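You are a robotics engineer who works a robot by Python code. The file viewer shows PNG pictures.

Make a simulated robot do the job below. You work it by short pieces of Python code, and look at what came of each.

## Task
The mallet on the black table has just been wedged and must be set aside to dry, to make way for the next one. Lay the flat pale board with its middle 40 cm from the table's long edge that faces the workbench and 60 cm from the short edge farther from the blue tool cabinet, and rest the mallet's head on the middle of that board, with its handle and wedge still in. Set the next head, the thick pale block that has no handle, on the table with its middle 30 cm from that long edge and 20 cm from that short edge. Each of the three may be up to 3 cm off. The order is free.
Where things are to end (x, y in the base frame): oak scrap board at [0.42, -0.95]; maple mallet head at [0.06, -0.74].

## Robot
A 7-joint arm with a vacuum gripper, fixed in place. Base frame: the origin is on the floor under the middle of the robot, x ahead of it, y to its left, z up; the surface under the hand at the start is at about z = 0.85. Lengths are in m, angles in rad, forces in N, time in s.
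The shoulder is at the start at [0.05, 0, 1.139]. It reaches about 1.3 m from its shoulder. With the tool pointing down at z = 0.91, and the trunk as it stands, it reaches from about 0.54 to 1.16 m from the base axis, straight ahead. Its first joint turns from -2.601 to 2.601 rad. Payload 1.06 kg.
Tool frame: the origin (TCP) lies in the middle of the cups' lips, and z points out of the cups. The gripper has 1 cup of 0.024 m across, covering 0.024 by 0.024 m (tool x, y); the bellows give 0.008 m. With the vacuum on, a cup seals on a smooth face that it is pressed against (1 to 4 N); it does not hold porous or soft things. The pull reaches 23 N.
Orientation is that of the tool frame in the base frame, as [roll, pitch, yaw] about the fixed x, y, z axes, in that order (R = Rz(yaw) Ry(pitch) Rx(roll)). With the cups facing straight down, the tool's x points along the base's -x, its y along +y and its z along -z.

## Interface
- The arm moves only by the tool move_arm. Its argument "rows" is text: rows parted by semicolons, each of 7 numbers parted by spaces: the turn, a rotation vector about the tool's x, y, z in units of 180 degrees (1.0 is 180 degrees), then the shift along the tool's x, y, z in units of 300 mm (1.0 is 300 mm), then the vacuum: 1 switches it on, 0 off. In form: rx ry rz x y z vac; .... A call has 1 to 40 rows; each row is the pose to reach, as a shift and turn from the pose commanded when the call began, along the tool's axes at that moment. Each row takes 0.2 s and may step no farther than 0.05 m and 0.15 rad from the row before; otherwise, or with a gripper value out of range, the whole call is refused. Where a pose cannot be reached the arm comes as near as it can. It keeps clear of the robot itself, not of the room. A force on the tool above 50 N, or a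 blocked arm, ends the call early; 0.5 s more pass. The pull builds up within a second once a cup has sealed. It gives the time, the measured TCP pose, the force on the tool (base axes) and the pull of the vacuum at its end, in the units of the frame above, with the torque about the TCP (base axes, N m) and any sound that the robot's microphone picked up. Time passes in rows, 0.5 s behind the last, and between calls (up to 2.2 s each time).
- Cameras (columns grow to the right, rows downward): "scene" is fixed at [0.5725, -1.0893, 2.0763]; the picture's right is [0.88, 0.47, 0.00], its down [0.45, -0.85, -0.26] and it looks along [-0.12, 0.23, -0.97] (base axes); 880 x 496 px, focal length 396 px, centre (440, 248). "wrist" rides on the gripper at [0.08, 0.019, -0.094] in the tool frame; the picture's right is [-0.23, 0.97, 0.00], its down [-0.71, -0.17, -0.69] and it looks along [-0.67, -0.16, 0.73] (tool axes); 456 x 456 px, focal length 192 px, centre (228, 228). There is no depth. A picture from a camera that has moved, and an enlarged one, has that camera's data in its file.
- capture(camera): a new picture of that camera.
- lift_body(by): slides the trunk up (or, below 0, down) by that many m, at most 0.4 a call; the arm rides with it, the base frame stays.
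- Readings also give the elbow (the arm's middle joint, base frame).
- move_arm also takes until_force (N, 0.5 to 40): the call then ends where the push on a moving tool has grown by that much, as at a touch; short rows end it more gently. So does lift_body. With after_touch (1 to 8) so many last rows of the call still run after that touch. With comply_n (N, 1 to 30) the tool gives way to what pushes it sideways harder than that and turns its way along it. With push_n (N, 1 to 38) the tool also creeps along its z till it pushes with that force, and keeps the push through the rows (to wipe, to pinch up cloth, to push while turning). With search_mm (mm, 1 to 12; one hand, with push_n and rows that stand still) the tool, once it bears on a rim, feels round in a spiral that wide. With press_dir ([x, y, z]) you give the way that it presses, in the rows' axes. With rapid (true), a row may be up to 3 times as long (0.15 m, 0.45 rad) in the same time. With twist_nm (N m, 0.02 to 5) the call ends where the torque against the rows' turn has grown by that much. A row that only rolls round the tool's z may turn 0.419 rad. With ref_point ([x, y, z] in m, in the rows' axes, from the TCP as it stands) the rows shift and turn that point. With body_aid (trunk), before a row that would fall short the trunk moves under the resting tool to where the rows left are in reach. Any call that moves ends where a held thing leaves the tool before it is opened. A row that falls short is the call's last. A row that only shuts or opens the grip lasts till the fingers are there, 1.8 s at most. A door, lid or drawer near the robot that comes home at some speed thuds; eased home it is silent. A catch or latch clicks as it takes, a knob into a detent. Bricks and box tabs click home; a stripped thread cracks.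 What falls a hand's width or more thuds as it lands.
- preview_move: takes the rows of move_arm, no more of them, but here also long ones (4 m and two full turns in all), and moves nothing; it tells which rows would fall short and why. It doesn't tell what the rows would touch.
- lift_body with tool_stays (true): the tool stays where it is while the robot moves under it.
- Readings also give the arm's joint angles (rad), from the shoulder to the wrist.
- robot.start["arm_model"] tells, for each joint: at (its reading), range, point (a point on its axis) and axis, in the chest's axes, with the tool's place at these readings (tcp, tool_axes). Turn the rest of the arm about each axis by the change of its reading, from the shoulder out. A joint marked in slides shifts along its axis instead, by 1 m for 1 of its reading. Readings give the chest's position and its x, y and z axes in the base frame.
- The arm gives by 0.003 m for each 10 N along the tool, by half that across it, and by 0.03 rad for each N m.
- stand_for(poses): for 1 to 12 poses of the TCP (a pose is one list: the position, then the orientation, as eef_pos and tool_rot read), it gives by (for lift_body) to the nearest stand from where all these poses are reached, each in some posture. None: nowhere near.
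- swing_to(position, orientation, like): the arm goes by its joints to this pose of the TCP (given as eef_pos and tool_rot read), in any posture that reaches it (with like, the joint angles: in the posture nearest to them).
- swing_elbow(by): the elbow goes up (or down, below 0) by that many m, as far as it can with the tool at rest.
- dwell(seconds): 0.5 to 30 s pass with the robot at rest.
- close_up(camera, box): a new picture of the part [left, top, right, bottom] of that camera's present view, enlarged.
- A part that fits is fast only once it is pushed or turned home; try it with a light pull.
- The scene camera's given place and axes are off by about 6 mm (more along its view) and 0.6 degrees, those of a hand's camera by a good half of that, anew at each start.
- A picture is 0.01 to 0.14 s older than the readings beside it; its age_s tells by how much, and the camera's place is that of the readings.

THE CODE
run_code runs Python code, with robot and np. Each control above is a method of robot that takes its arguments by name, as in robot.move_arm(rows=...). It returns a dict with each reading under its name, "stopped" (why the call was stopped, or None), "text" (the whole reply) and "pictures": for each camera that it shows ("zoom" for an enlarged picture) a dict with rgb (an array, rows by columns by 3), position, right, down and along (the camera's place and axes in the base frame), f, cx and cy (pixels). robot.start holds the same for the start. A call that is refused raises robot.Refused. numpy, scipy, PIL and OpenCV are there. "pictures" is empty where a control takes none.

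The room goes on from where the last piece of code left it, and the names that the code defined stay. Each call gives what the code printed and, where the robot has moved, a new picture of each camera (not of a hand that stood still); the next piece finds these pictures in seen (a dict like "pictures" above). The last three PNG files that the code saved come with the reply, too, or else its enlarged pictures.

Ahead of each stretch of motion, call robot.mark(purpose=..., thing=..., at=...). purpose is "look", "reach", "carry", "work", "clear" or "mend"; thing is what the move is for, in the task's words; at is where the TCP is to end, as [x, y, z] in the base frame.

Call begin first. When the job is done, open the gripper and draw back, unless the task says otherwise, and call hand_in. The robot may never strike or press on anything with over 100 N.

Request:
begin()

```text
The code runs in /workdir/runs/start0.
time: 0.0
eef_pos: [0.1685, -0.7636, 1.1336]
tool_rot: [3.14, -0.001, -3.141]
ft_force: [0.3, -0.5, 0.6]
moment: [-0.01, -0.01, -0.01]
pull: 0.1
joint angles: [1.417, 1.812, 0.162, 0.154, 0.0, -1.812, -1.417]
elbow: [0.153, -0.6706, 1.3068]
trunk travel left (down, up): [-0.634, 0.076]
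chest position: [0.0004, 0.0005, 1.1389]
chest axes: [[1.0, 0.0002, 0.0001], [-0.0002, 1.0, 0.0001], [-0.0001, -0.0001, 1.0]]
at 0 s; pictures: scene, wrist
```

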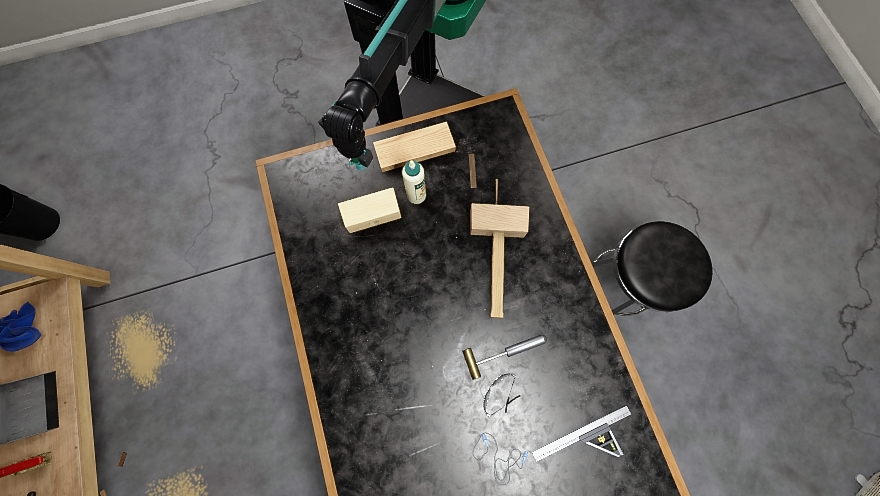

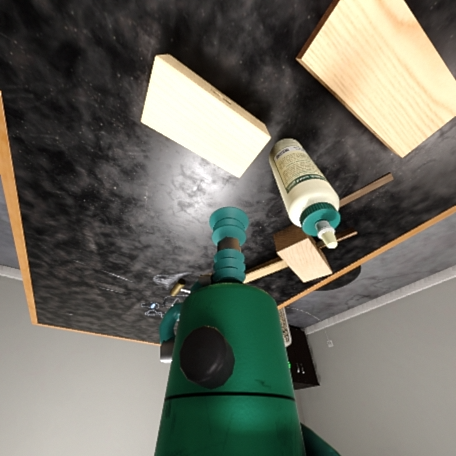

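```python
print(robot.start.keys())
print(robot.start['arm_model'])
for k,v in robot.start['pictures'].items():
    print(k,{a:b for a,b in v.items() if a!='rgb'})
from PIL import Image
r=robot.close_up(camera='scene',box=[320,100,560,250])
print(r['text'])
z1=r['pictures']['zoom']; print({a:b for a,b in z1.items() if a!='rgb'}, z1['rgb'].shape)
```

```text
dict_keys(['stopped', 'text', 'time', 'eef_pos', 'tool_rot', 'ft_force', 'moment', 'pull', 'joint angles', 'elbow', 'trunk travel left (down, up)', 'chest position', 'chest axes', 'pictures', 'arm_model'])
{'at': [1.41703, 1.81113, 0.16266, 0.15376, 0.0, -1.81113, -1.41738], 'range': [[-2.56563, 2.56563], [0.66323, 2.40855], [0.0, 0.31416], [0.0, 0.31416], [-2.86234, 2.86234], [-2.00713, 2.00713], [-3.00197, 3.00197]], 'point': [[0.0501, 0.0001, -0.1299], [0.0501, 0.0001, 0.0001], [0.1278, -0.5016, 0.1245], [0.1536, -0.6683, 0.1659], [0.1536, -0.6683, 0.1659], [0.1685, -0.7643, 0.1897], [0.1685, -0.7643, 0.1247]], 'axis': [[-0.0001, -0.0001, -1.0], [-0.9882, -0.1531, 0.0001], [0.1487, -0.9598, 0.2381], [0.1487, -0.9598, 0.2381], [0.1487, -0.9598, 0.2381], [-0.9882, -0.1531, 0.0001], [-0.0001, -0.0001, -1.0]], 'slides': [False, False, True, True, False, False, False], 'tcp': [0.1685, -0.7643, -0.0033], 'tool_axes': [[-1.0, -0.0002, 0.0001], [-0.0002, 1.0, -0.0001], [-0.0001, -0.0001, -1.0]]}
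scene {'position': array([ 0.5725, -1.0893,  2.0763]), 'right': array([0.8849, 0.4659, 0.    ]), 'down': array([ 0.45  , -0.8547, -0.2589]), 'along': array([-0.1206,  0.2291, -0.9659]), 'f': 395.6, 'cx': 440.0, 'cy': 248.0, 'age_s': 0.043}
wrist {'position': array([ 0.0898, -0.7449,  1.2295]), 'right': array([ 0.2345,  0.9721, -0.    ]), 'down': array([ 0.708 , -0.1708,  0.6852]), 'along': array([ 0.6661, -0.1607, -0.7283]), 'f': 192.1, 'cx': 228.0, 'cy': 228.0, 'age_s': 0.025}
3.31 times; it has an f, cx and cy of its own
{'position': array([ 0.5725, -1.0893,  2.0763]), 'right': array([0.8849, 0.4659, 0.    ]), 'down': array([ 0.45  , -0.8547, -0.2589]), 'along': array([-0.1206,  0.2291, -0.9659]), 'f': 1308.2, 'cx': 440.0, 'cy': 489.4, 'age_s': 0.043} (496, 880, 3)
at 0 s; pictures: 002_zoom.png
```

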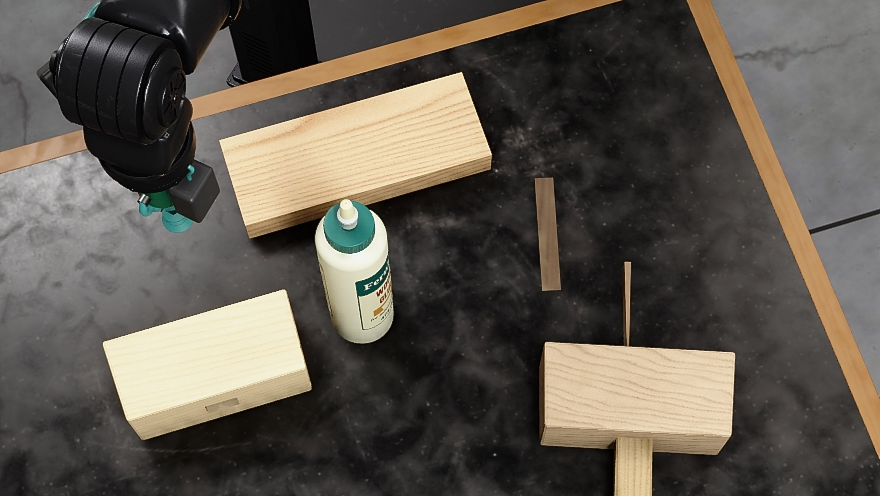

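```python
S0=robot.start['pictures']['scene']; W0=robot.start['pictures']['wrist']
def ray(p,u,v):
    d=p['along']+p['right']*(u-p['cx'])/p['f']+p['down']*(v-p['cy'])/p['f']
    return np.array(p['position']),d/np.linalg.norm(d)
def onz(p,u,v,z):
    o,d=ray(p,u,v); return o+d*(z-o[2])/d[2]
def proj(p,X):
    d=np.array(X)-p['position']; a=d@p['along']
    return np.array([p['cx']+p['f']*(d@p['right'])/a,p['cy']+p['f']*(d@p['down'])/a])
def tri(*obs):
    A=np.zeros((3,3));b=np.zeros(3);rs=[]
    for p,u,v in obs:
        o,d=ray(p,u,v);M=np.eye(3)-np.outer(d,d);A+=M;b+=M@o;rs.append((o,M))
    X=np.linalg.solve(A,b)
    return X,[round(float(np.linalg.norm(M@(X-o))),4) for o,M in rs]
np.set_printoptions(precision=4,suppress=True)
zm=robot.close_up(camera='scene',box=[400,165,600,330])['pictures']['zoom']
zw=robot.close_up(camera='wrist',box=[120,0,456,336])['pictures']['zoom']
zw2=robot.close_up(camera='wrist',box=[230,160,410,340])['pictures']['zoom']
for n,p in (('zm',zm),('zw',zw),('zw2',zw2)):
    print(n,p['rgb'].shape,p['f'],p['cx'],p['cy'])
for uv in [(256,161),(516,89),(328,495),(690,495)]:
    print(uv,onz(S0,*uv,0.85))
```

```text
zm (496, 880, 3) 1189.3 259.6 249.5
zw (456, 456, 3) 260.7 146.6 309.4
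zw2 (456, 456, 3) 486.7 -5.1 172.3
(256, 161) [-0.279 -0.819  0.85 ]
(516, 89) [ 0.3854 -0.1472  0.85  ]
(328, 495) [ 0.4744 -1.564   0.85  ]
(690, 495) [ 1.3551 -1.1003  0.85  ]
at 0 s; pictures: 003_zoom.png, 004_zoom.png, 005_zoom.png
```

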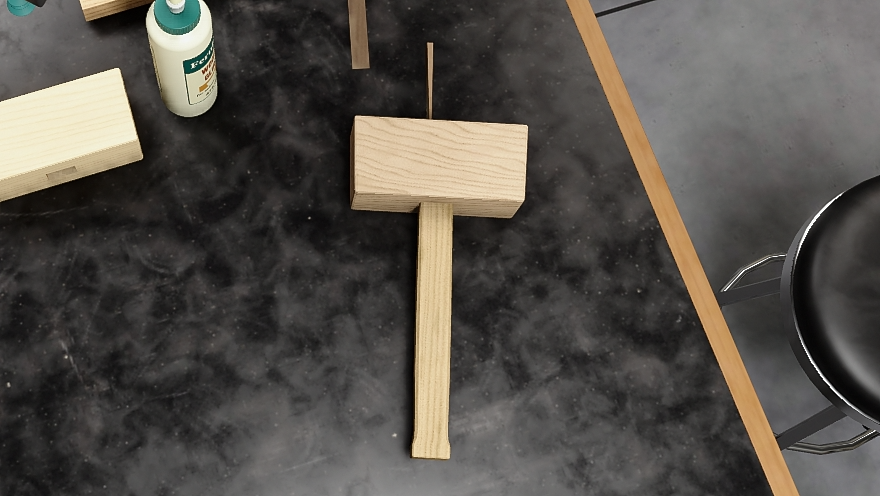

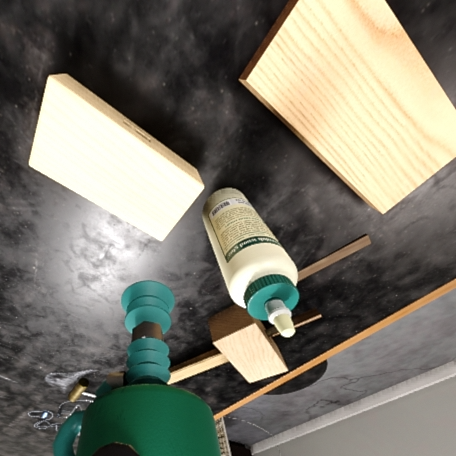

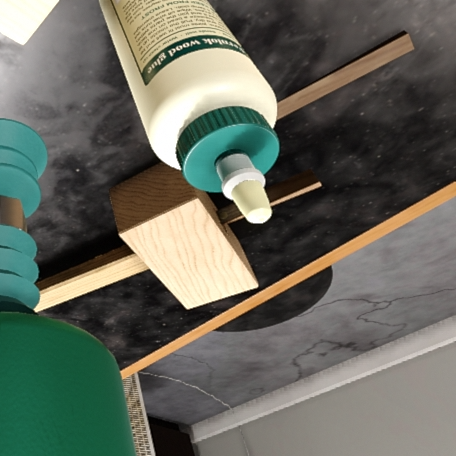

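```python
zb=robot.close_up(camera='scene',box=[320,160,467,243])['pictures']['zoom']
zd=robot.close_up(camera='scene',box=[350,105,497,188])['pictures']['zoom']
zh=robot.close_up(camera='scene',box=[430,170,577,253])['pictures']['zoom']
print('block')
for s,w in [((104,342),(29,165)),((285,290),(204,187)),((306,369),(162,241)),((127,419),(29,165)),((104,342),(48,75))]:
    print(tri((z1,*s),(zw,*w)))
print('board')
for s,w in [((220,141),(298,0)),((246,225),(244,81)),((491,154),(383,213))]:
    print(tri((z1,*s),(zw,*w)))
print('head')
for s,w in [((545,342),(198,198)),((734,352),(258,287)),((731,436),(188,309)),((544,427),(119,234))]:
    print(tri((z1,*s),(zw2,*w)))
print('glue tip',tri((z1,346,205),(zw2,259,215)))
print('wedge tip',tri((z1,627,262),(zw2,321,184)))
```

```text
block
(array([ 0.1204, -0.8509,  1.0044]), [0.0049, 0.0049])
(array([ 0.2044, -0.7065,  0.9155]), [0.0016, 0.0016])
(array([ 0.2611, -0.7667,  0.9133]), [0.0016, 0.0016])
(array([ 0.1374, -0.8892,  0.9135]), [0.0005, 0.0005])
(array([ 0.0761, -0.8335,  0.9106]), [0.0004, 0.0004])
board
(array([ 0.0834, -0.6234,  0.9472]), [0.0097, 0.0097])
(array([ 0.1245, -0.6536,  0.8821]), [0.0007, 0.0007])
(array([ 0.3056, -0.4714,  0.886 ]), [0.0007, 0.0007])
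head
(array([ 0.4486, -0.6401,  0.9192]), [0.001, 0.001])
(array([ 0.6106, -0.5686,  0.922 ]), [0.0002, 0.0002])
(array([ 0.6426, -0.6435,  0.92  ]), [0.0008, 0.0008])
(array([ 0.4856, -0.7146,  0.9176]), [0.0016, 0.0016])
glue tip (array([ 0.2666, -0.674 ,  1.0907]), [0.0019, 0.0019])
wedge tip (array([ 0.4798, -0.5201,  0.8987]), [0.001, 0.001])
at 0 s; pictures: 006_zoom.png, 007_zoom.png, 008_zoom.png
```

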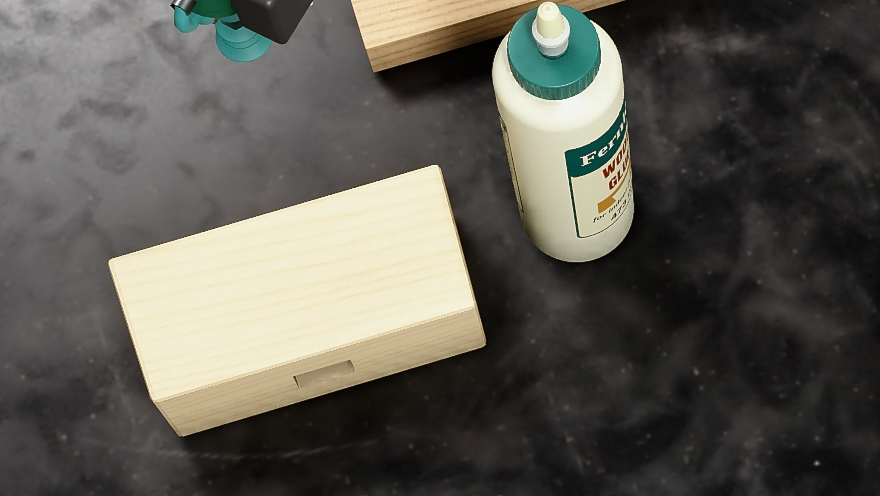

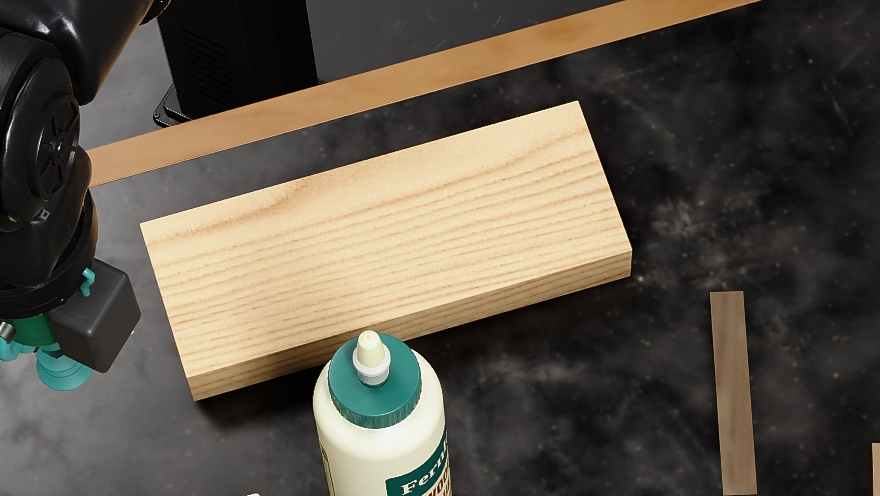

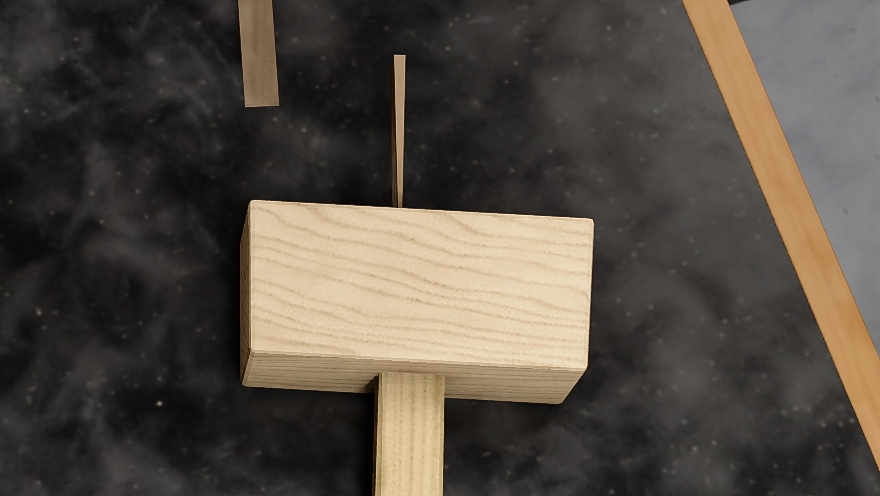

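```python
def rect(p,uvs,z):
    P=np.array([onz(p,u,v,z) for u,v in uvs]); print(P); 
    print('centre',P.mean(0),'sides',[round(float(np.linalg.norm(P[i]-P[(i+1)%4])),4) for i in range(4)],'ang',np.degrees(np.arctan2(*(P[1]-P[0]+P[2]-P[3])[[1,0]])))
    return P
def hgt(p,top,bot,zt):
    T=onz(p,*top,zt); zs=np.arange(0.8,zt,0.0005)
    e=[np.linalg.norm(proj(p,[T[0],T[1],z])-bot) for z in zs]; i=int(np.argmin(e)); return zs[i],e[i]
PB=rect(zb,[(108,260),(439,164),(475,306),(153,403)],0.913)
print(hgt(zb,(153,403),(181,437),0.913),hgt(zb,(475,306),(486,346),0.913))
PD=rect(zd,[(140,223),(578,100),(632,249),(187,376)],0.884)
print(hgt(zd,(187,376),(196,401),0.884),hgt(zd,(632,249),(631,276),0.884))
PH=rect(zh,[(250,199),(594,218),(588,369),(249,351)],0.919)
print(hgt(zh,(249,351),(242,386),0.919),hgt(zh,(588,369),(564,404),0.919))
PG=rect(zm,[(421,202),(453,203),(450,459),(412,457)],0.90)
print('wedge',onz(zh,394,55,0.899),onz(zh,406,55,0.899),onz(zh,400,207,0.899))
print('glue base',onz(zb,580,215,0.853))
print('spare wedge',onz(z1,544,178,0.857),onz(z1,551,290,0.857))
for n,uv in dict(h1=(468,348),h2=(476,380),h3=(545,339),gl=(512,375),gl2=(486,410)).items(): print(n,onz(S0,*uv,0.865))
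for n,X in dict(board=[0.42,-0.95,0.85],block=[0.06,-0.74,0.85]).items(): print(n,proj(S0,X))
print(proj(S0,[0.1685,-0.7636,1.1336]),proj(zd,[0.1685,-0.7636,1.1336]))
# top-down rectified view
import cv2
def topdown(p,z,x0=-0.35,x1=1.0,y0=-1.45,y1=-0.1,s=650):
    xs=np.arange(x0,x1,1/s); ys=np.arange(y1,y0,-1/s)
    X,Y=np.meshgrid(xs,ys); D=np.stack([X,Y,np.full_like(X,z)],-1)-p['position']
    a=D@p['along']; u=p['cx']+p['f']*(D@p['right'])/a; v=p['cy']+p['f']*(D@p['down'])/a
    im=cv2.remap(np.ascontiguousarray(p['rgb']).astype(np.uint8),u.astype(np.float32),v.astype(np.float32),cv2.INTER_CUBIC)
    return im,(lambda x,y:(int((x-x0)*s),int((y1-y)*s)))
im,px=topdown(S0,0.853)
for P in (PB,PD,PH,PG): cv2.polylines(im,[np.array([px(*q[:2]) for q in P])],True,(255,0,0),1)
for c in ([0.42,-0.95],[0.06,-0.74]): cv2.circle(im,px(*c),5,(0,255,0),-1)
cv2.circle(im,px(0.2666,-0.674),int(0.033*650),(0,255,255),1)
Image.fromarray(im).save('td.png')
```

```text
[[ 0.0764 -0.8347  0.913 ]
 [ 0.2034 -0.7063  0.913 ]
 [ 0.2596 -0.7673  0.913 ]
 [ 0.1384 -0.8912  0.913 ]]
centre [ 0.1695 -0.7999  0.913 ] sides [0.1806, 0.0829, 0.1733, 0.0839] ang 45.474336018450316
(np.float64(0.8509999999999944), np.float64(2.0990251118839773)) (np.float64(0.8504999999999945), np.float64(0.42047343020463573))
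[[ 0.054  -0.5855  0.884 ]
 [ 0.2357 -0.4013  0.884 ]
 [ 0.3062 -0.4711  0.884 ]
 [ 0.1244 -0.6549  0.884 ]]
centre [ 0.1801 -0.5282  0.884 ] sides [0.2588, 0.0992, 0.2585, 0.0989] ang 45.34759560866582
(np.float64(0.8524999999999943), np.float64(1.030158048900536)) (np.float64(0.8534999999999942), np.float64(0.9825989479834779))
[[ 0.4483 -0.6408  0.919 ]
 [ 0.6118 -0.5667  0.919 ]
 [ 0.6432 -0.6433  0.919 ]
 [ 0.4851 -0.7156  0.919 ]]
centre [ 0.5471 -0.6416  0.919 ] sides [0.1795, 0.0828, 0.1738, 0.0834] ang 24.480174274030574
(np.float64(0.8579999999999937), np.float64(1.7022660874288558)) (np.float64(0.8569999999999938), np.float64(0.9607948382416026))
[[ 0.5497 -0.6874  0.9   ]
 [ 0.5795 -0.673   0.9   ]
 [ 0.6892 -0.9112  0.9   ]
 [ 0.6555 -0.9268  0.9   ]]
centre [ 0.6185 -0.7996  0.9   ] sides [0.0331, 0.2623, 0.0371, 0.2617] ang 25.304790061943066
wedge [ 0.4779 -0.5224  0.899 ] [ 0.4836 -0.5194  0.899 ] [ 0.5187 -0.6     0.899 ]
glue base [ 0.2687 -0.6767  0.853 ]
spare wedge [ 0.3603 -0.4561  0.857 ] [ 0.4223 -0.5643  0.857 ]
h1 [ 0.638  -1.0352  0.865 ]
h2 [ 0.6992 -1.1051  0.865 ]
h3 [ 0.8298 -0.9048  0.865 ]
gl [ 0.786  -1.0437  0.865 ]
gl2 [ 0.7607 -1.1647  0.865 ]
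board [417.5583 289.5866]
block [353.2713 184.8614]
[361.2714 165.3093] [ 68.0791 360.3998]
at 0 s; pictures: td.png
```

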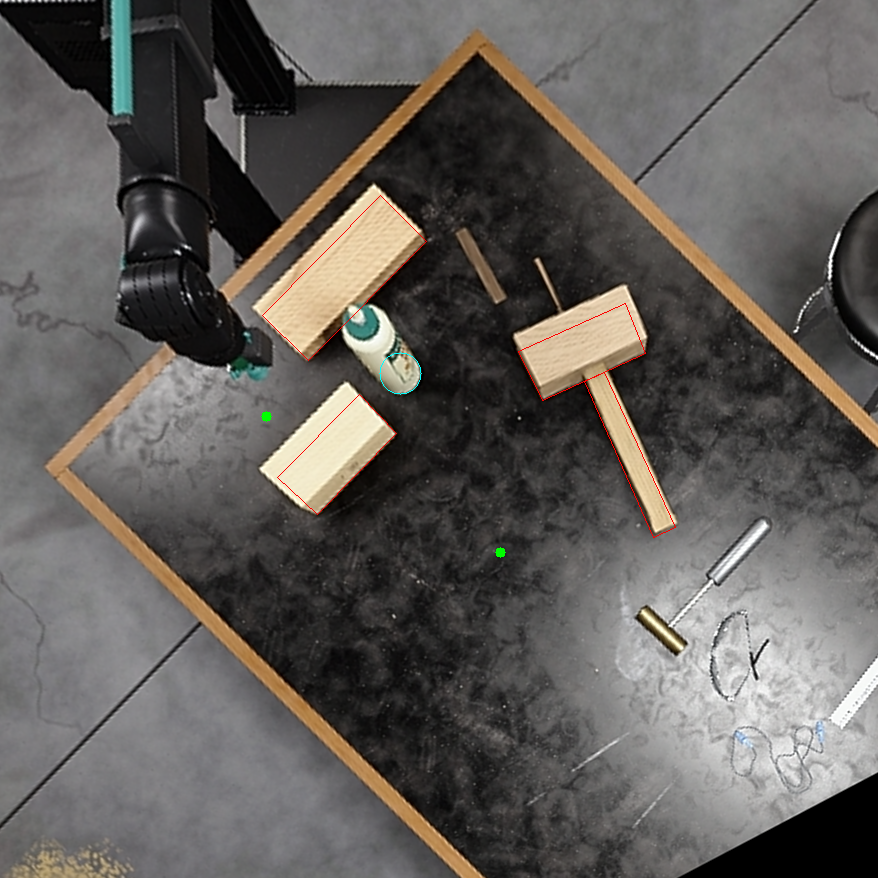

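```python
za=robot.close_up(camera='scene',box=[290,0,510,124])['pictures']['zoom']
za2=robot.close_up(camera='scene',box=[290,70,467,170])['pictures']['zoom']
zg=robot.close_up(camera='wrist',box=[250,130,380,260])['pictures']['zoom']
sh=np.array([0.0505,0.0006,1.139]); wr=np.array([0.1688,-0.7637,1.3275])
L=np.linalg.norm(wr-sh); ax=(wr-sh)/L; lat=np.cross([0,0,1],ax); lat/=np.linalg.norm(lat); up=np.cross(ax,lat)
print(L,ax,lat,up)
im=np.ascontiguousarray(za['rgb']).astype(np.uint8).copy()
for d in np.arange(0,0.6,0.1):
    c=wr-ax*d
    cv2.circle(im,tuple(proj(za,c).astype(int)),3,(255,0,0),-1)
    q=np.array([proj(za,c+lat*a*0.04+up*b*0.04) for a,b in((1,1),(1,-1),(-1,-1),(-1,1))]).astype(int)
    cv2.polylines(im,[q],True,(255,255,0),1)
g=lambda a:(255*(a/255.)**0.55).astype(np.uint8)
Image.fromarray(g(im)).save('a1.png'); Image.fromarray(g(za2['rgb'])).save('a2.png'); Image.fromarray(zg['rgb'].astype(np.uint8)).resize((912,912)).save('a3.png')
```

```text
0.7960412238069082 [ 0.1486 -0.9601  0.2368] [ 0.9882  0.153  -0.    ] [-0.0362  0.234   0.9716]
at 0 s; pictures: a1.png, a2.png, a3.png
```

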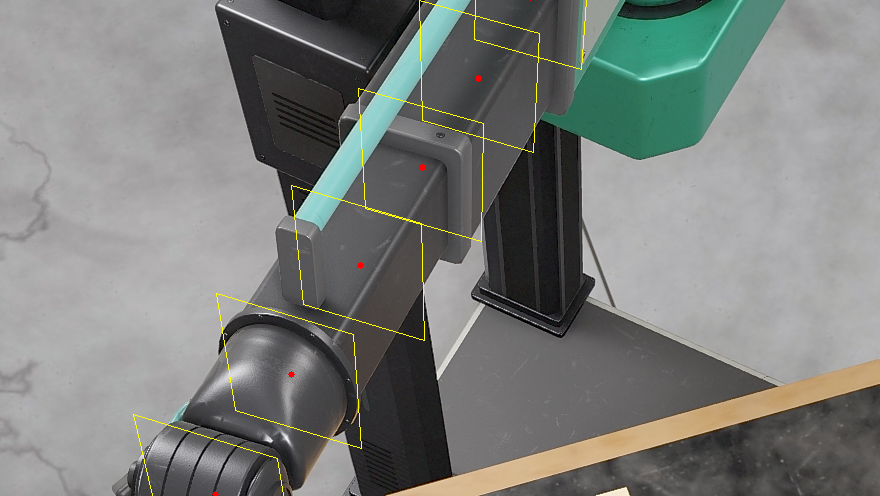

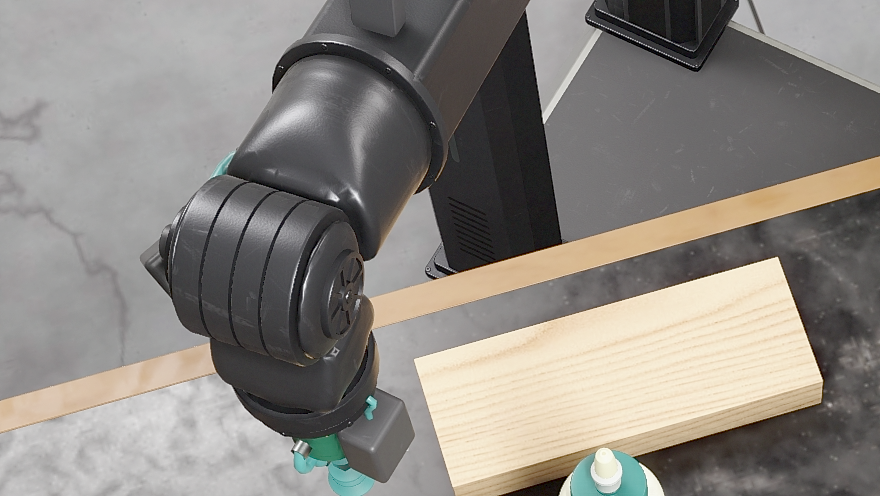

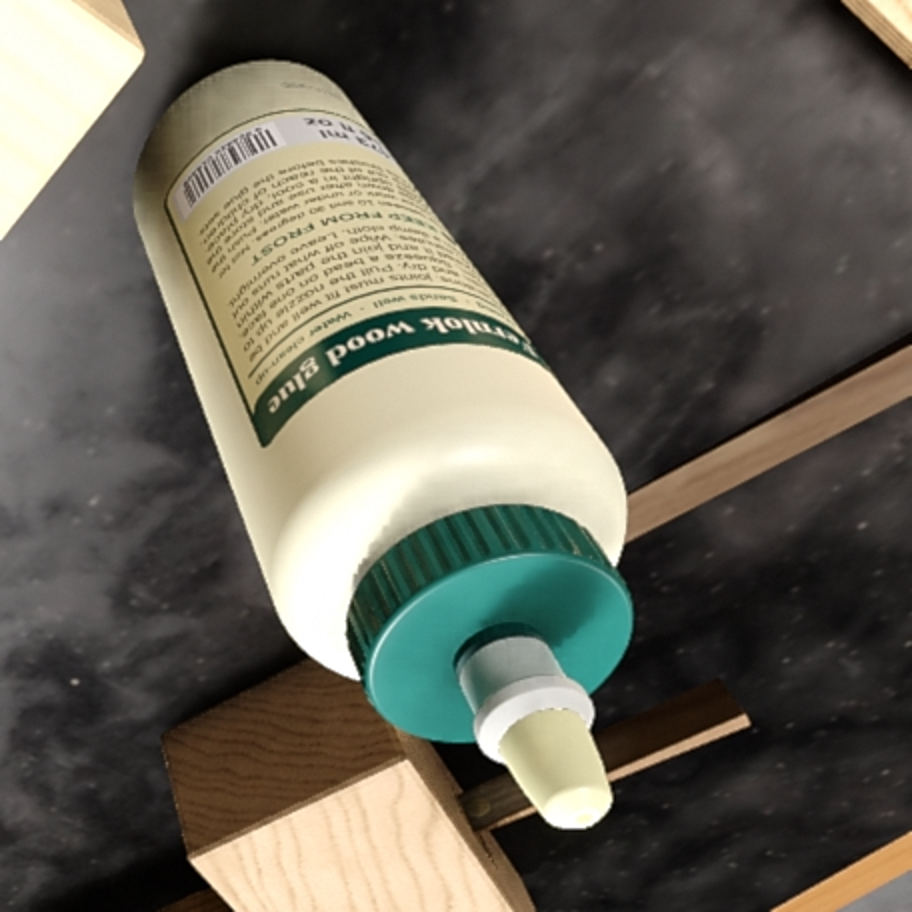

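```python
from scipy.spatial.transform import Rotation as Ro
from scipy.interpolate import CubicSpline
from scipy.ndimage import gaussian_filter1d
R0=np.diag([-1.,1.,-1.])
st=dict(p=np.array(robot.start['eef_pos']),yaw=0.0)
def Rt(yaw): return Ro.from_euler('z',yaw).as_matrix()@R0
def mkrows(P,Y,vac):
    R=Rt(st['yaw']); out=[]
    vac=[vac]*len(P) if np.isscalar(vac) else vac
    for p,y,v in zip(P,Y,vac):
        rv=Ro.from_matrix(R.T@Rt(y)).as_rotvec()/np.pi; d=R.T@(np.array(p)-st['p'])/0.3
        out.append(' '.join('%.5f'%a for a in (*rv,*d))+' %d'%v)
    return '; '.join(out)
def path(way,n,yaw=None,blend=0.03,ramp=0.35):
    W=np.array([st['p']]+[np.array(w,float) for w in way]); s=np.r_[0,np.cumsum(np.linalg.norm(np.diff(W,axis=0),axis=1))]
    ss=np.linspace(0,s[-1],600); P=np.stack([np.interp(ss,s,W[:,k]) for k in range(3)],1)
    if len(way)>1:
        E=np.r_[2*P[0]-P[:0:-1],P,2*P[-1]-P[-2::-1]]
        P=gaussian_filter1d(E,blend/(ss[1]-ss[0]),axis=0)[599:1199]
    a=np.r_[0,np.cumsum(np.linalg.norm(np.diff(P,axis=0),axis=1))]; a/=a[-1]
    t=np.linspace(0,1,1001); v=np.sin(np.pi/2*np.clip(np.minimum(t,1-t)/ramp,0,1))**2; u=np.cumsum(v); u/=u[-1]
    u=np.interp(np.arange(1,n+1)/n,t,u)
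    Q=np.stack([np.interp(u,a,P[:,k]) for k in range(3)],1); Q[-1]=W[-1]
    y1=st['yaw'] if yaw is None else yaw
    w=np.clip((u-0.12)/0.76,0,1); w=w*w*(3-2*w)
    return Q,st['yaw']+(y1-st['yaw'])*w
def show(r):
    print(r['text'])
def go(Q,Y,vac,**kw):
    r=robot.move_arm(rows=mkrows(Q,Y,vac),**kw)
    st['p']=np.array(r['eef_pos']) if r['stopped'] else np.array(Q[-1],float)
    st['yaw']=float(Y[-1]); show(r); return r
cb=PB.mean(0)
robot.mark(purpose='reach',thing='thick pale block (next mallet head)',at=[float(cb[0]),float(cb[1]),0.912])
Q,Y=path([[cb[0],cb[1],1.0],[cb[0],cb[1],0.932]],9)
print(np.linalg.norm(np.diff(Q,axis=0),axis=1).max())
r=go(Q,Y,0)
```

```text
0.03518067028626992
time: 2.2
eef_pos: [0.1688, -0.8004, 0.9333]
tool_rot: [3.14, -0.001, -3.141]
ft_force: [0.3, -0.5, -0.6]
moment: [0.04, 0.03, 0.01]
pull: 0.1
joint angles: [1.424, 1.555, 0.169, 0.161, 0.0, -1.557, -1.424]
elbow: [0.152, -0.703, 1.1276]
joints allow a turn about the tool's z of: [4.363, -1.571]
trunk travel left (down, up): [-0.634, 0.076]
chest position: [0.0004, 0.0005, 1.1389]
chest axes: [[1.0, 0.0, 0.0001], [0.0, 1.0, 0.0001], [-0.0001, -0.0001, 1.0]]
at 2 s; pictures: scene, wrist
```

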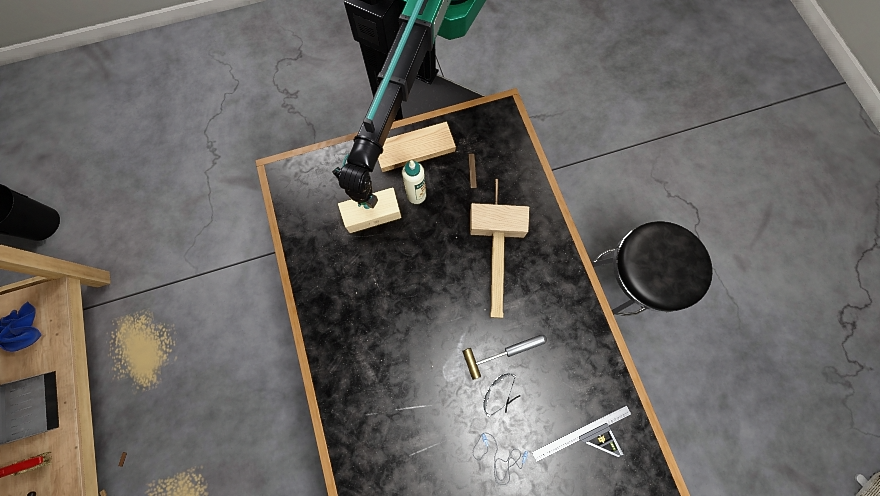

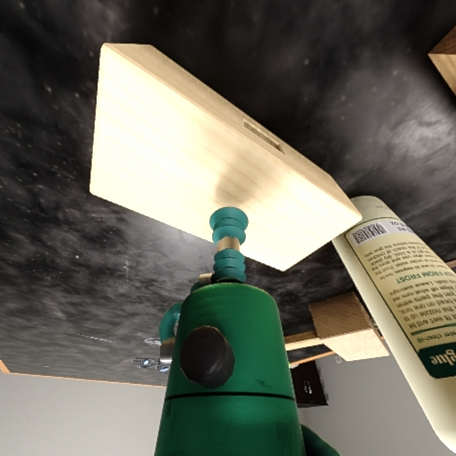

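```python
W1=seen['wrist']
PB2=rect(W1,[(102,44),(363,217),(283,271),(90,192)],0.913)
for a,b in zip([(102,44),(363,217),(283,271),(90,192)],[(48,75),(204,187),(162,241),(29,165)]): print(tri((W1,*a),(zw,*b)))
print(proj(W1,r['eef_pos']))
zc=robot.close_up(camera='scene',box=[220,130,367,213])['pictures']['zoom']
zc2=robot.close_up(camera='scene',box=[440,60,587,143])['pictures']['zoom']
zc3=robot.close_up(camera='scene',box=[300,30,530,210])['pictures']['zoom']
```

```text
[[ 0.0755 -0.8331  0.913 ]
 [ 0.2079 -0.7004  0.913 ]
 [ 0.2679 -0.7644  0.913 ]
 [ 0.1384 -0.8914  0.913 ]]
centre [ 0.1724 -0.7973  0.913 ] sides [0.1874, 0.0877, 0.1814, 0.0858] ang 44.7579380056381
(array([ 0.0757, -0.833 ,  0.9134]), [0.0002, 0.0002])
(array([ 0.2034, -0.7046,  0.9181]), [0.0009, 0.0009])
(array([ 0.259 , -0.7651,  0.9187]), [0.0001, 0.0001])
(array([ 0.137 , -0.8874,  0.917 ]), [0.0003, 0.0003])
[226.6043 219.8535]
at 2 s; pictures: 014_zoom.png, 015_zoom.png, 016_zoom.png
```

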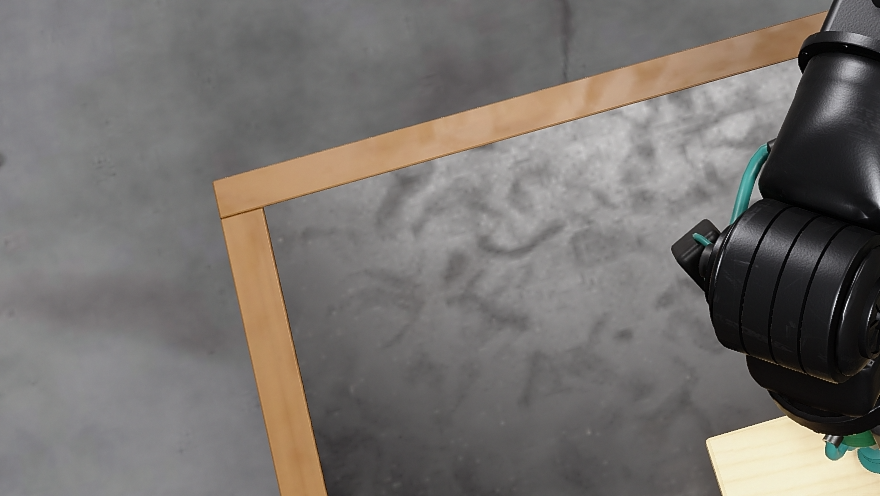

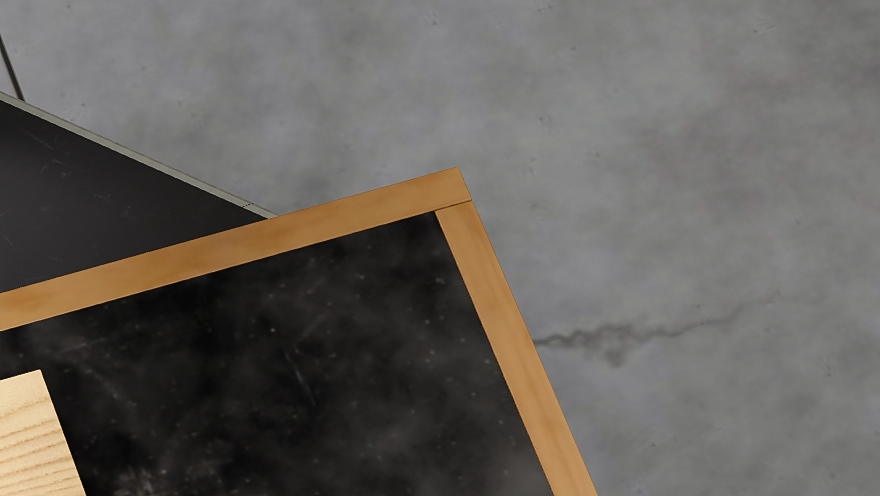

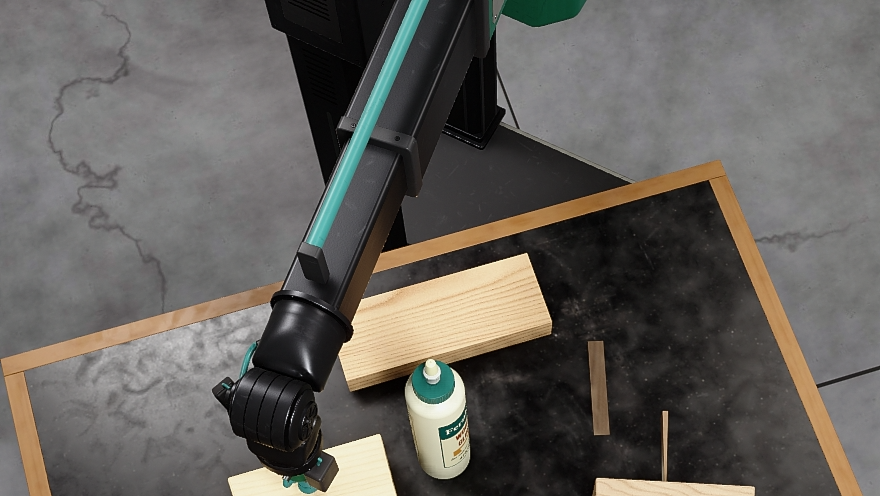

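```python
A=onz(zc,213,181,0.853);B=onz(zc2,458,166,0.853);C=onz(S0,327.5,495,0.853)
e1=(B-A)/np.linalg.norm(B-A); e2=(C-A)/np.linalg.norm(C-A)
print(A,B,e1,e2,'board',A+.4*e1+.6*e2,'block',A+.3*e1+.2*e2)
robot.mark(purpose='reach',thing='thick pale block (next mallet head)',at=[0.1697,-0.798,0.913])
Q=[[0.1697,-0.7985,0.926],[0.1697,-0.798,0.921]]+[[0.1697,-0.798,z] for z in np.arange(0.918,0.902,-0.003)]
r=go(Q,[0]*len(Q),1,until_force=3)
```

```text
[-0.2799 -0.8182  0.853 ] [ 0.3854 -0.1441  0.853 ] [0.7024 0.7118 0.    ] [ 0.7109 -0.7033  0.    ] board [ 0.4276 -0.9554  0.853 ] block [ 0.073  -0.7453  0.853 ]
time: 4.0
eef_pos: [0.1697, -0.7986, 0.9166]
tool_rot: [3.14, -0.001, -3.141]
ft_force: [0.8, 0.1, 0.1]
moment: [-0.02, 0.0, 0.0]
pull: 22.9
joint angles: [1.422, 1.534, 0.168, 0.161, 0.0, -1.534, -1.422]
elbow: [0.1558, -0.7007, 1.1127]
joints allow a turn about the tool's z of: [4.363, -1.571]
trunk travel left (down, up): [-0.634, 0.076]
chest position: [0.0004, 0.0006, 1.1389]
chest axes: [[1.0, 0.0, 0.0], [0.0, 1.0, 0.0], [0.0, 0.0, 1.0]]
stopped in row 6: the force on the tool changed by as much as was asked; the commanded pose now lies on the row's line, as far along as the tool got
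at 4 s; pictures: scene, wrist
```

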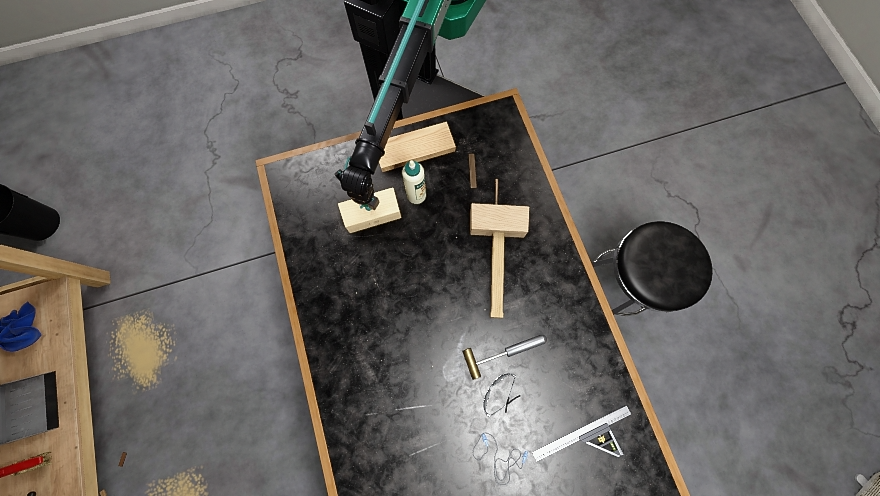

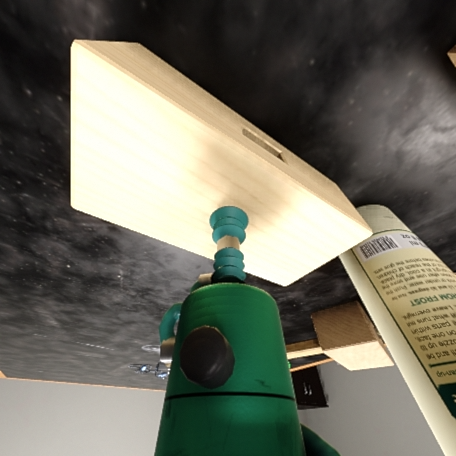

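```python
st['p'][:2]=[0.1697,-0.798]
TB=[0.065,-0.742]
robot.mark(purpose='carry',thing='thick pale block (next mallet head)',at=[*TB,0.916])
Q,Y=path([[0.1697,-0.798,0.958],[*TB,0.958],[*TB,0.929]],12,blend=0.015)
r=go(Q,Y,1)
```

```text
time: 6.6
eef_pos: [0.0654, -0.7422, 0.9291]
tool_rot: [3.14, -0.001, -3.141]
ft_force: [0.2, -0.4, -5.9]
moment: [0.04, 0.01, 0.01]
pull: 23.2
joint angles: [1.55, 1.548, 0.136, 0.127, 0.0, -1.548, -1.55]
elbow: [0.0629, -0.6416, 1.1264]
joints allow a turn about the tool's z of: [4.538, -1.396]
trunk travel left (down, up): [-0.634, 0.076]
chest position: [0.0005, 0.0002, 1.1389]
chest axes: [[1.0, 0.0, 0.0], [0.0, 1.0, 0.0004], [0.0, -0.0004, 1.0]]
at 7 s; pictures: scene, wrist
```

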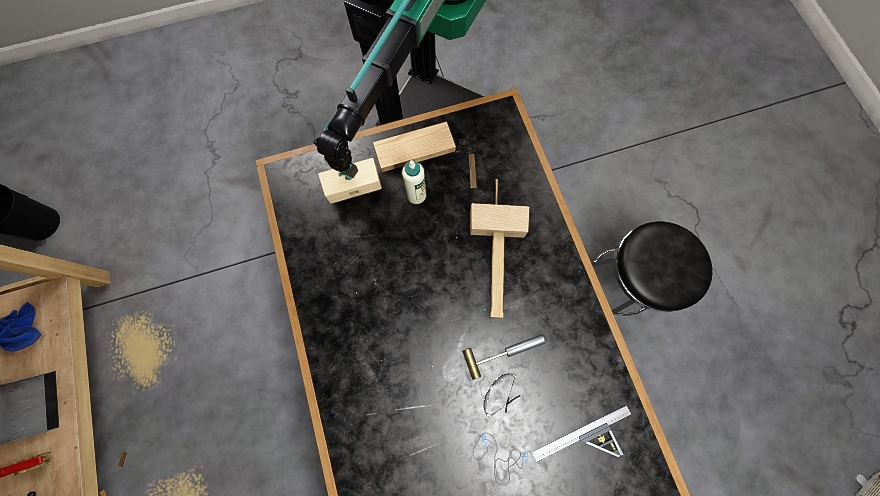

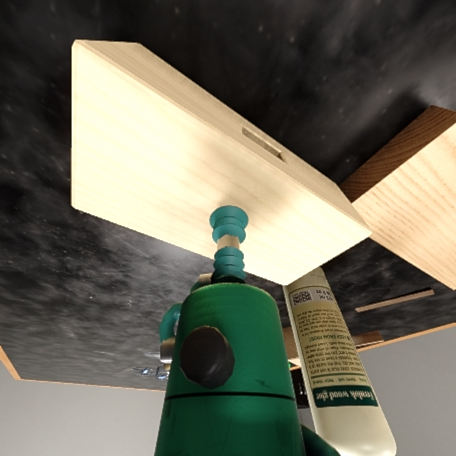

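```python
TB=[0.063,-0.743]
robot.mark(purpose='carry',thing='thick pale block (next mallet head)',at=[*TB,0.916])
Q=[[0.064,-0.7425,0.925]]+[[*TB,z] for z in np.arange(0.921,0.905,-0.003)]
r=go(Q,[0]*len(Q),1,until_force=5)
zz=robot.close_up(camera='scene',box=[310,115,470,205])['pictures']['zoom']
```

```text
time: 8.2
eef_pos: [0.0644, -0.745, 0.9159]
tool_rot: [3.14, -0.001, -3.141]
ft_force: [-0.1, 0.4, -6.1]
moment: [-0.01, 0.02, 0.03]
pull: 23.2
joint angles: [1.552, 1.532, 0.136, 0.129, 0.0, -1.532, -1.552]
elbow: [0.0631, -0.6425, 1.1146]
joints allow a turn about the tool's z of: [4.538, -1.396]
trunk travel left (down, up): [-0.634, 0.076]
chest position: [0.0005, 0.0002, 1.1389]
chest axes: [[1.0, 0.0, 0.0], [0.0, 1.0, 0.0004], [0.0, -0.0004, 1.0]]
stopped in row 5: the force on the tool changed by as much as was asked; the commanded pose now lies on the row's line, as far along as the tool got
at 8 s; pictures: scene, wrist, 022_zoom.png
```

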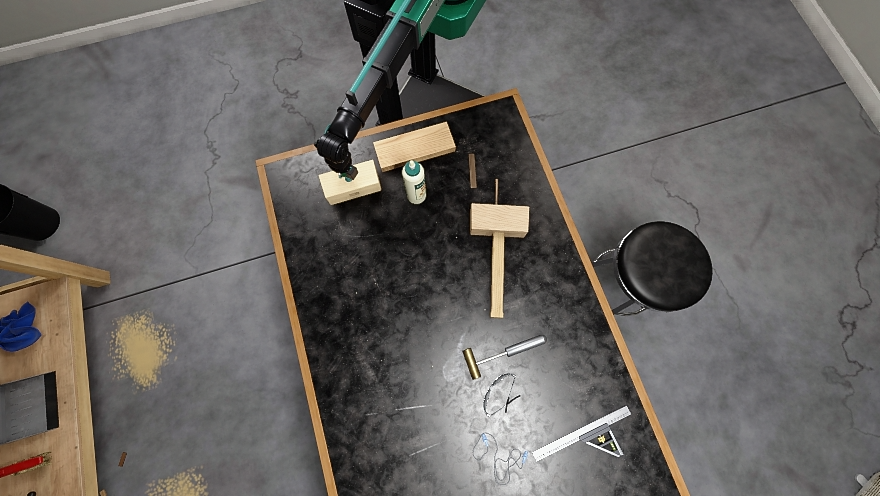

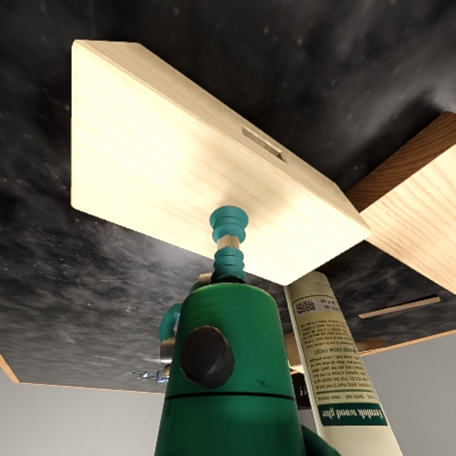

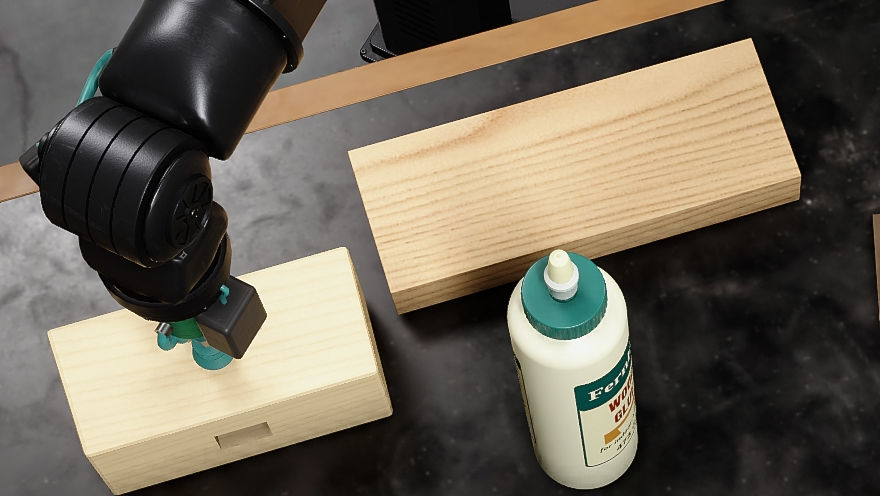

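```python
st['p'][:2]=TB
robot.mark(purpose='clear',thing='thick pale block (next mallet head)',at=[*TB,0.93])
p=st['p'].copy()
r=go([p,p,p+[0,0,0.004],p+[0,0,0.014]],[0]*4,0)
if r['pull']<2 and not r['stopped']:
    robot.mark(purpose='reach',thing='flat pale board',at=[0.180,-0.527,0.886])
    Q,Y=path([[*TB,0.965],[0.105,-0.62,0.965],[0.180,-0.527,0.95],[0.180,-0.527,0.903]],12,blend=0.02,ramp=0.3)
    r=go(Q,Y,0)
```

```text
time: 9.9
eef_pos: [0.0635, -0.7447, 0.9306]
tool_rot: [3.14, -0.001, -3.141]
ft_force: [0.1, 0.1, 0.4]
moment: [-0.01, -0.01, -0.01]
pull: 0.1
joint angles: [1.552, 1.552, 0.136, 0.127, 0.0, -1.553, -1.553]
elbow: [0.0617, -0.6412, 1.1232]
joints allow a turn about the tool's z of: [4.538, -1.396]
trunk travel left (down, up): [-0.634, 0.076]
chest position: [0.0004, 0.0004, 1.1389]
chest axes: [[1.0, 0.0, 0.0001], [0.0, 1.0, 0.0001], [-0.0001, -0.0001, 1.0]]
time: 12.8
eef_pos: [0.1796, -0.5295, 0.9042]
tool_rot: [3.14, -0.001, -3.141]
ft_force: [0.3, -0.6, -1.0]
moment: [-0.02, 0.0, 0.0]
pull: 0.0
joint angles: [1.33, 1.492, 0.037, 0.03, 0.0, -1.494, -1.33]
elbow: [0.157, -0.4316, 1.1026]
joints allow a turn about the tool's z of: [4.189, -1.571]
trunk travel left (down, up): [-0.634, 0.076]
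chest position: [0.0005, 0.0005, 1.1389]
chest axes: [[1.0, 0.0, 0.0], [0.0, 1.0, 0.0001], [0.0, -0.0001, 1.0]]
at 13 s; pictures: scene, wrist
```

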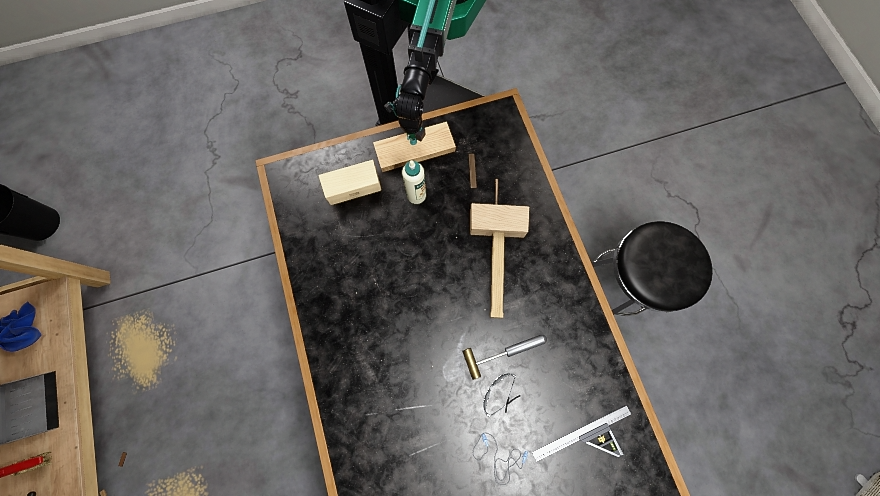

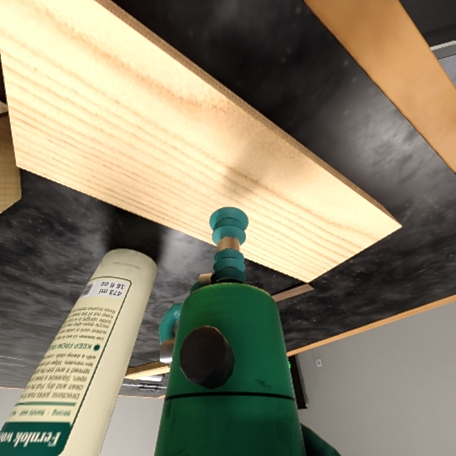

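```python
W2=seen['wrist']
print(tri((W2,16,166),(zw,244,81)),tri((W2,309,283),(zw,383,213)),tri((W2,401,227),(zd,578,100)))
for z in (0.884,0.887,0.89):
    a,b,c=onz(W2,16,166,z),onz(W2,309,283,z),onz(W2,401,227,z); print(z,a,b,c,(a+c)/2)
print('tip',tri((zg,578/2,808/2),(zz,558,256)))
print('cap',tri((zg,500/2,645/2),(zz,565,288)))
# boom edges from picture zc3 (arm then over the block)
sh=np.array([0.0505,0.0006,1.139]); wr=np.array([0.1688,-0.8004,0.9333+0.193])
ax=(wr-sh)/np.linalg.norm(wr-sh); lat=np.cross([0,0,1],ax); lat/=np.linalg.norm(lat); up=np.cross(ax,lat)
im=cv2.resize(g(zc3['rgb'])[50:400,200:550],None,fx=2.5,fy=2.5,interpolation=cv2.INTER_CUBIC)
for d,hw,hh in ((0.14,0.03,0.036),(0.25,0.03,0.036),(0.285,0.039,0.045),(0.4,0.036,0.042)):
    c=wr-ax*d
    q=np.array([(proj(zc3,c+lat*a*hw+up*b*hh)-[200,50])*2.5 for a,b in((1,1),(1,-1),(-1,-1),(-1,1))]).astype(int)
    cv2.polylines(im,[q],True,(255,255,0),1)
Image.fromarray(im).save('b1.png')
im=cv2.resize(W2['rgb'].astype(np.uint8),None,fx=2,fy=2,interpolation=cv2.INTER_CUBIC)
for z in (0.856,0.9,0.95,1.0):
    q=np.array([proj(W2,[0.267+0.033*np.cos(t),-0.675+0.033*np.sin(t),z])*2 for t in np.linspace(0,6.28,40)]).astype(int); cv2.polylines(im,[q],True,(255,0,0),1)
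Image.fromarray(im).save('b2.png')
```

```text
(array([ 0.1241, -0.6523,  0.8799]), [0.0008, 0.0008]) (array([ 0.3095, -0.4653,  0.8813]), [0.0012, 0.0012]) (array([ 0.2352, -0.3996,  0.8841]), [0.0016, 0.0016])
0.884 [ 0.1225 -0.6471  0.884 ] [ 0.3064 -0.4651  0.884 ] [ 0.236  -0.3972  0.884 ] [ 0.1792 -0.5222  0.884 ]
0.887 [ 0.1219 -0.6434  0.887 ] [ 0.3009 -0.4663  0.887 ] [ 0.2324 -0.4002  0.887 ] [ 0.1772 -0.5218  0.887 ]
0.89 [ 0.1214 -0.6397  0.89  ] [ 0.2955 -0.4674  0.89  ] [ 0.2288 -0.4031  0.89  ] [ 0.1751 -0.5214  0.89  ]
tip (array([ 0.266 , -0.6737,  1.0918]), [0.0014, 0.0014])
cap (array([ 0.2663, -0.6723,  1.0543]), [0.0012, 0.0012])
at 13 s; pictures: b1.png, b2.png
```

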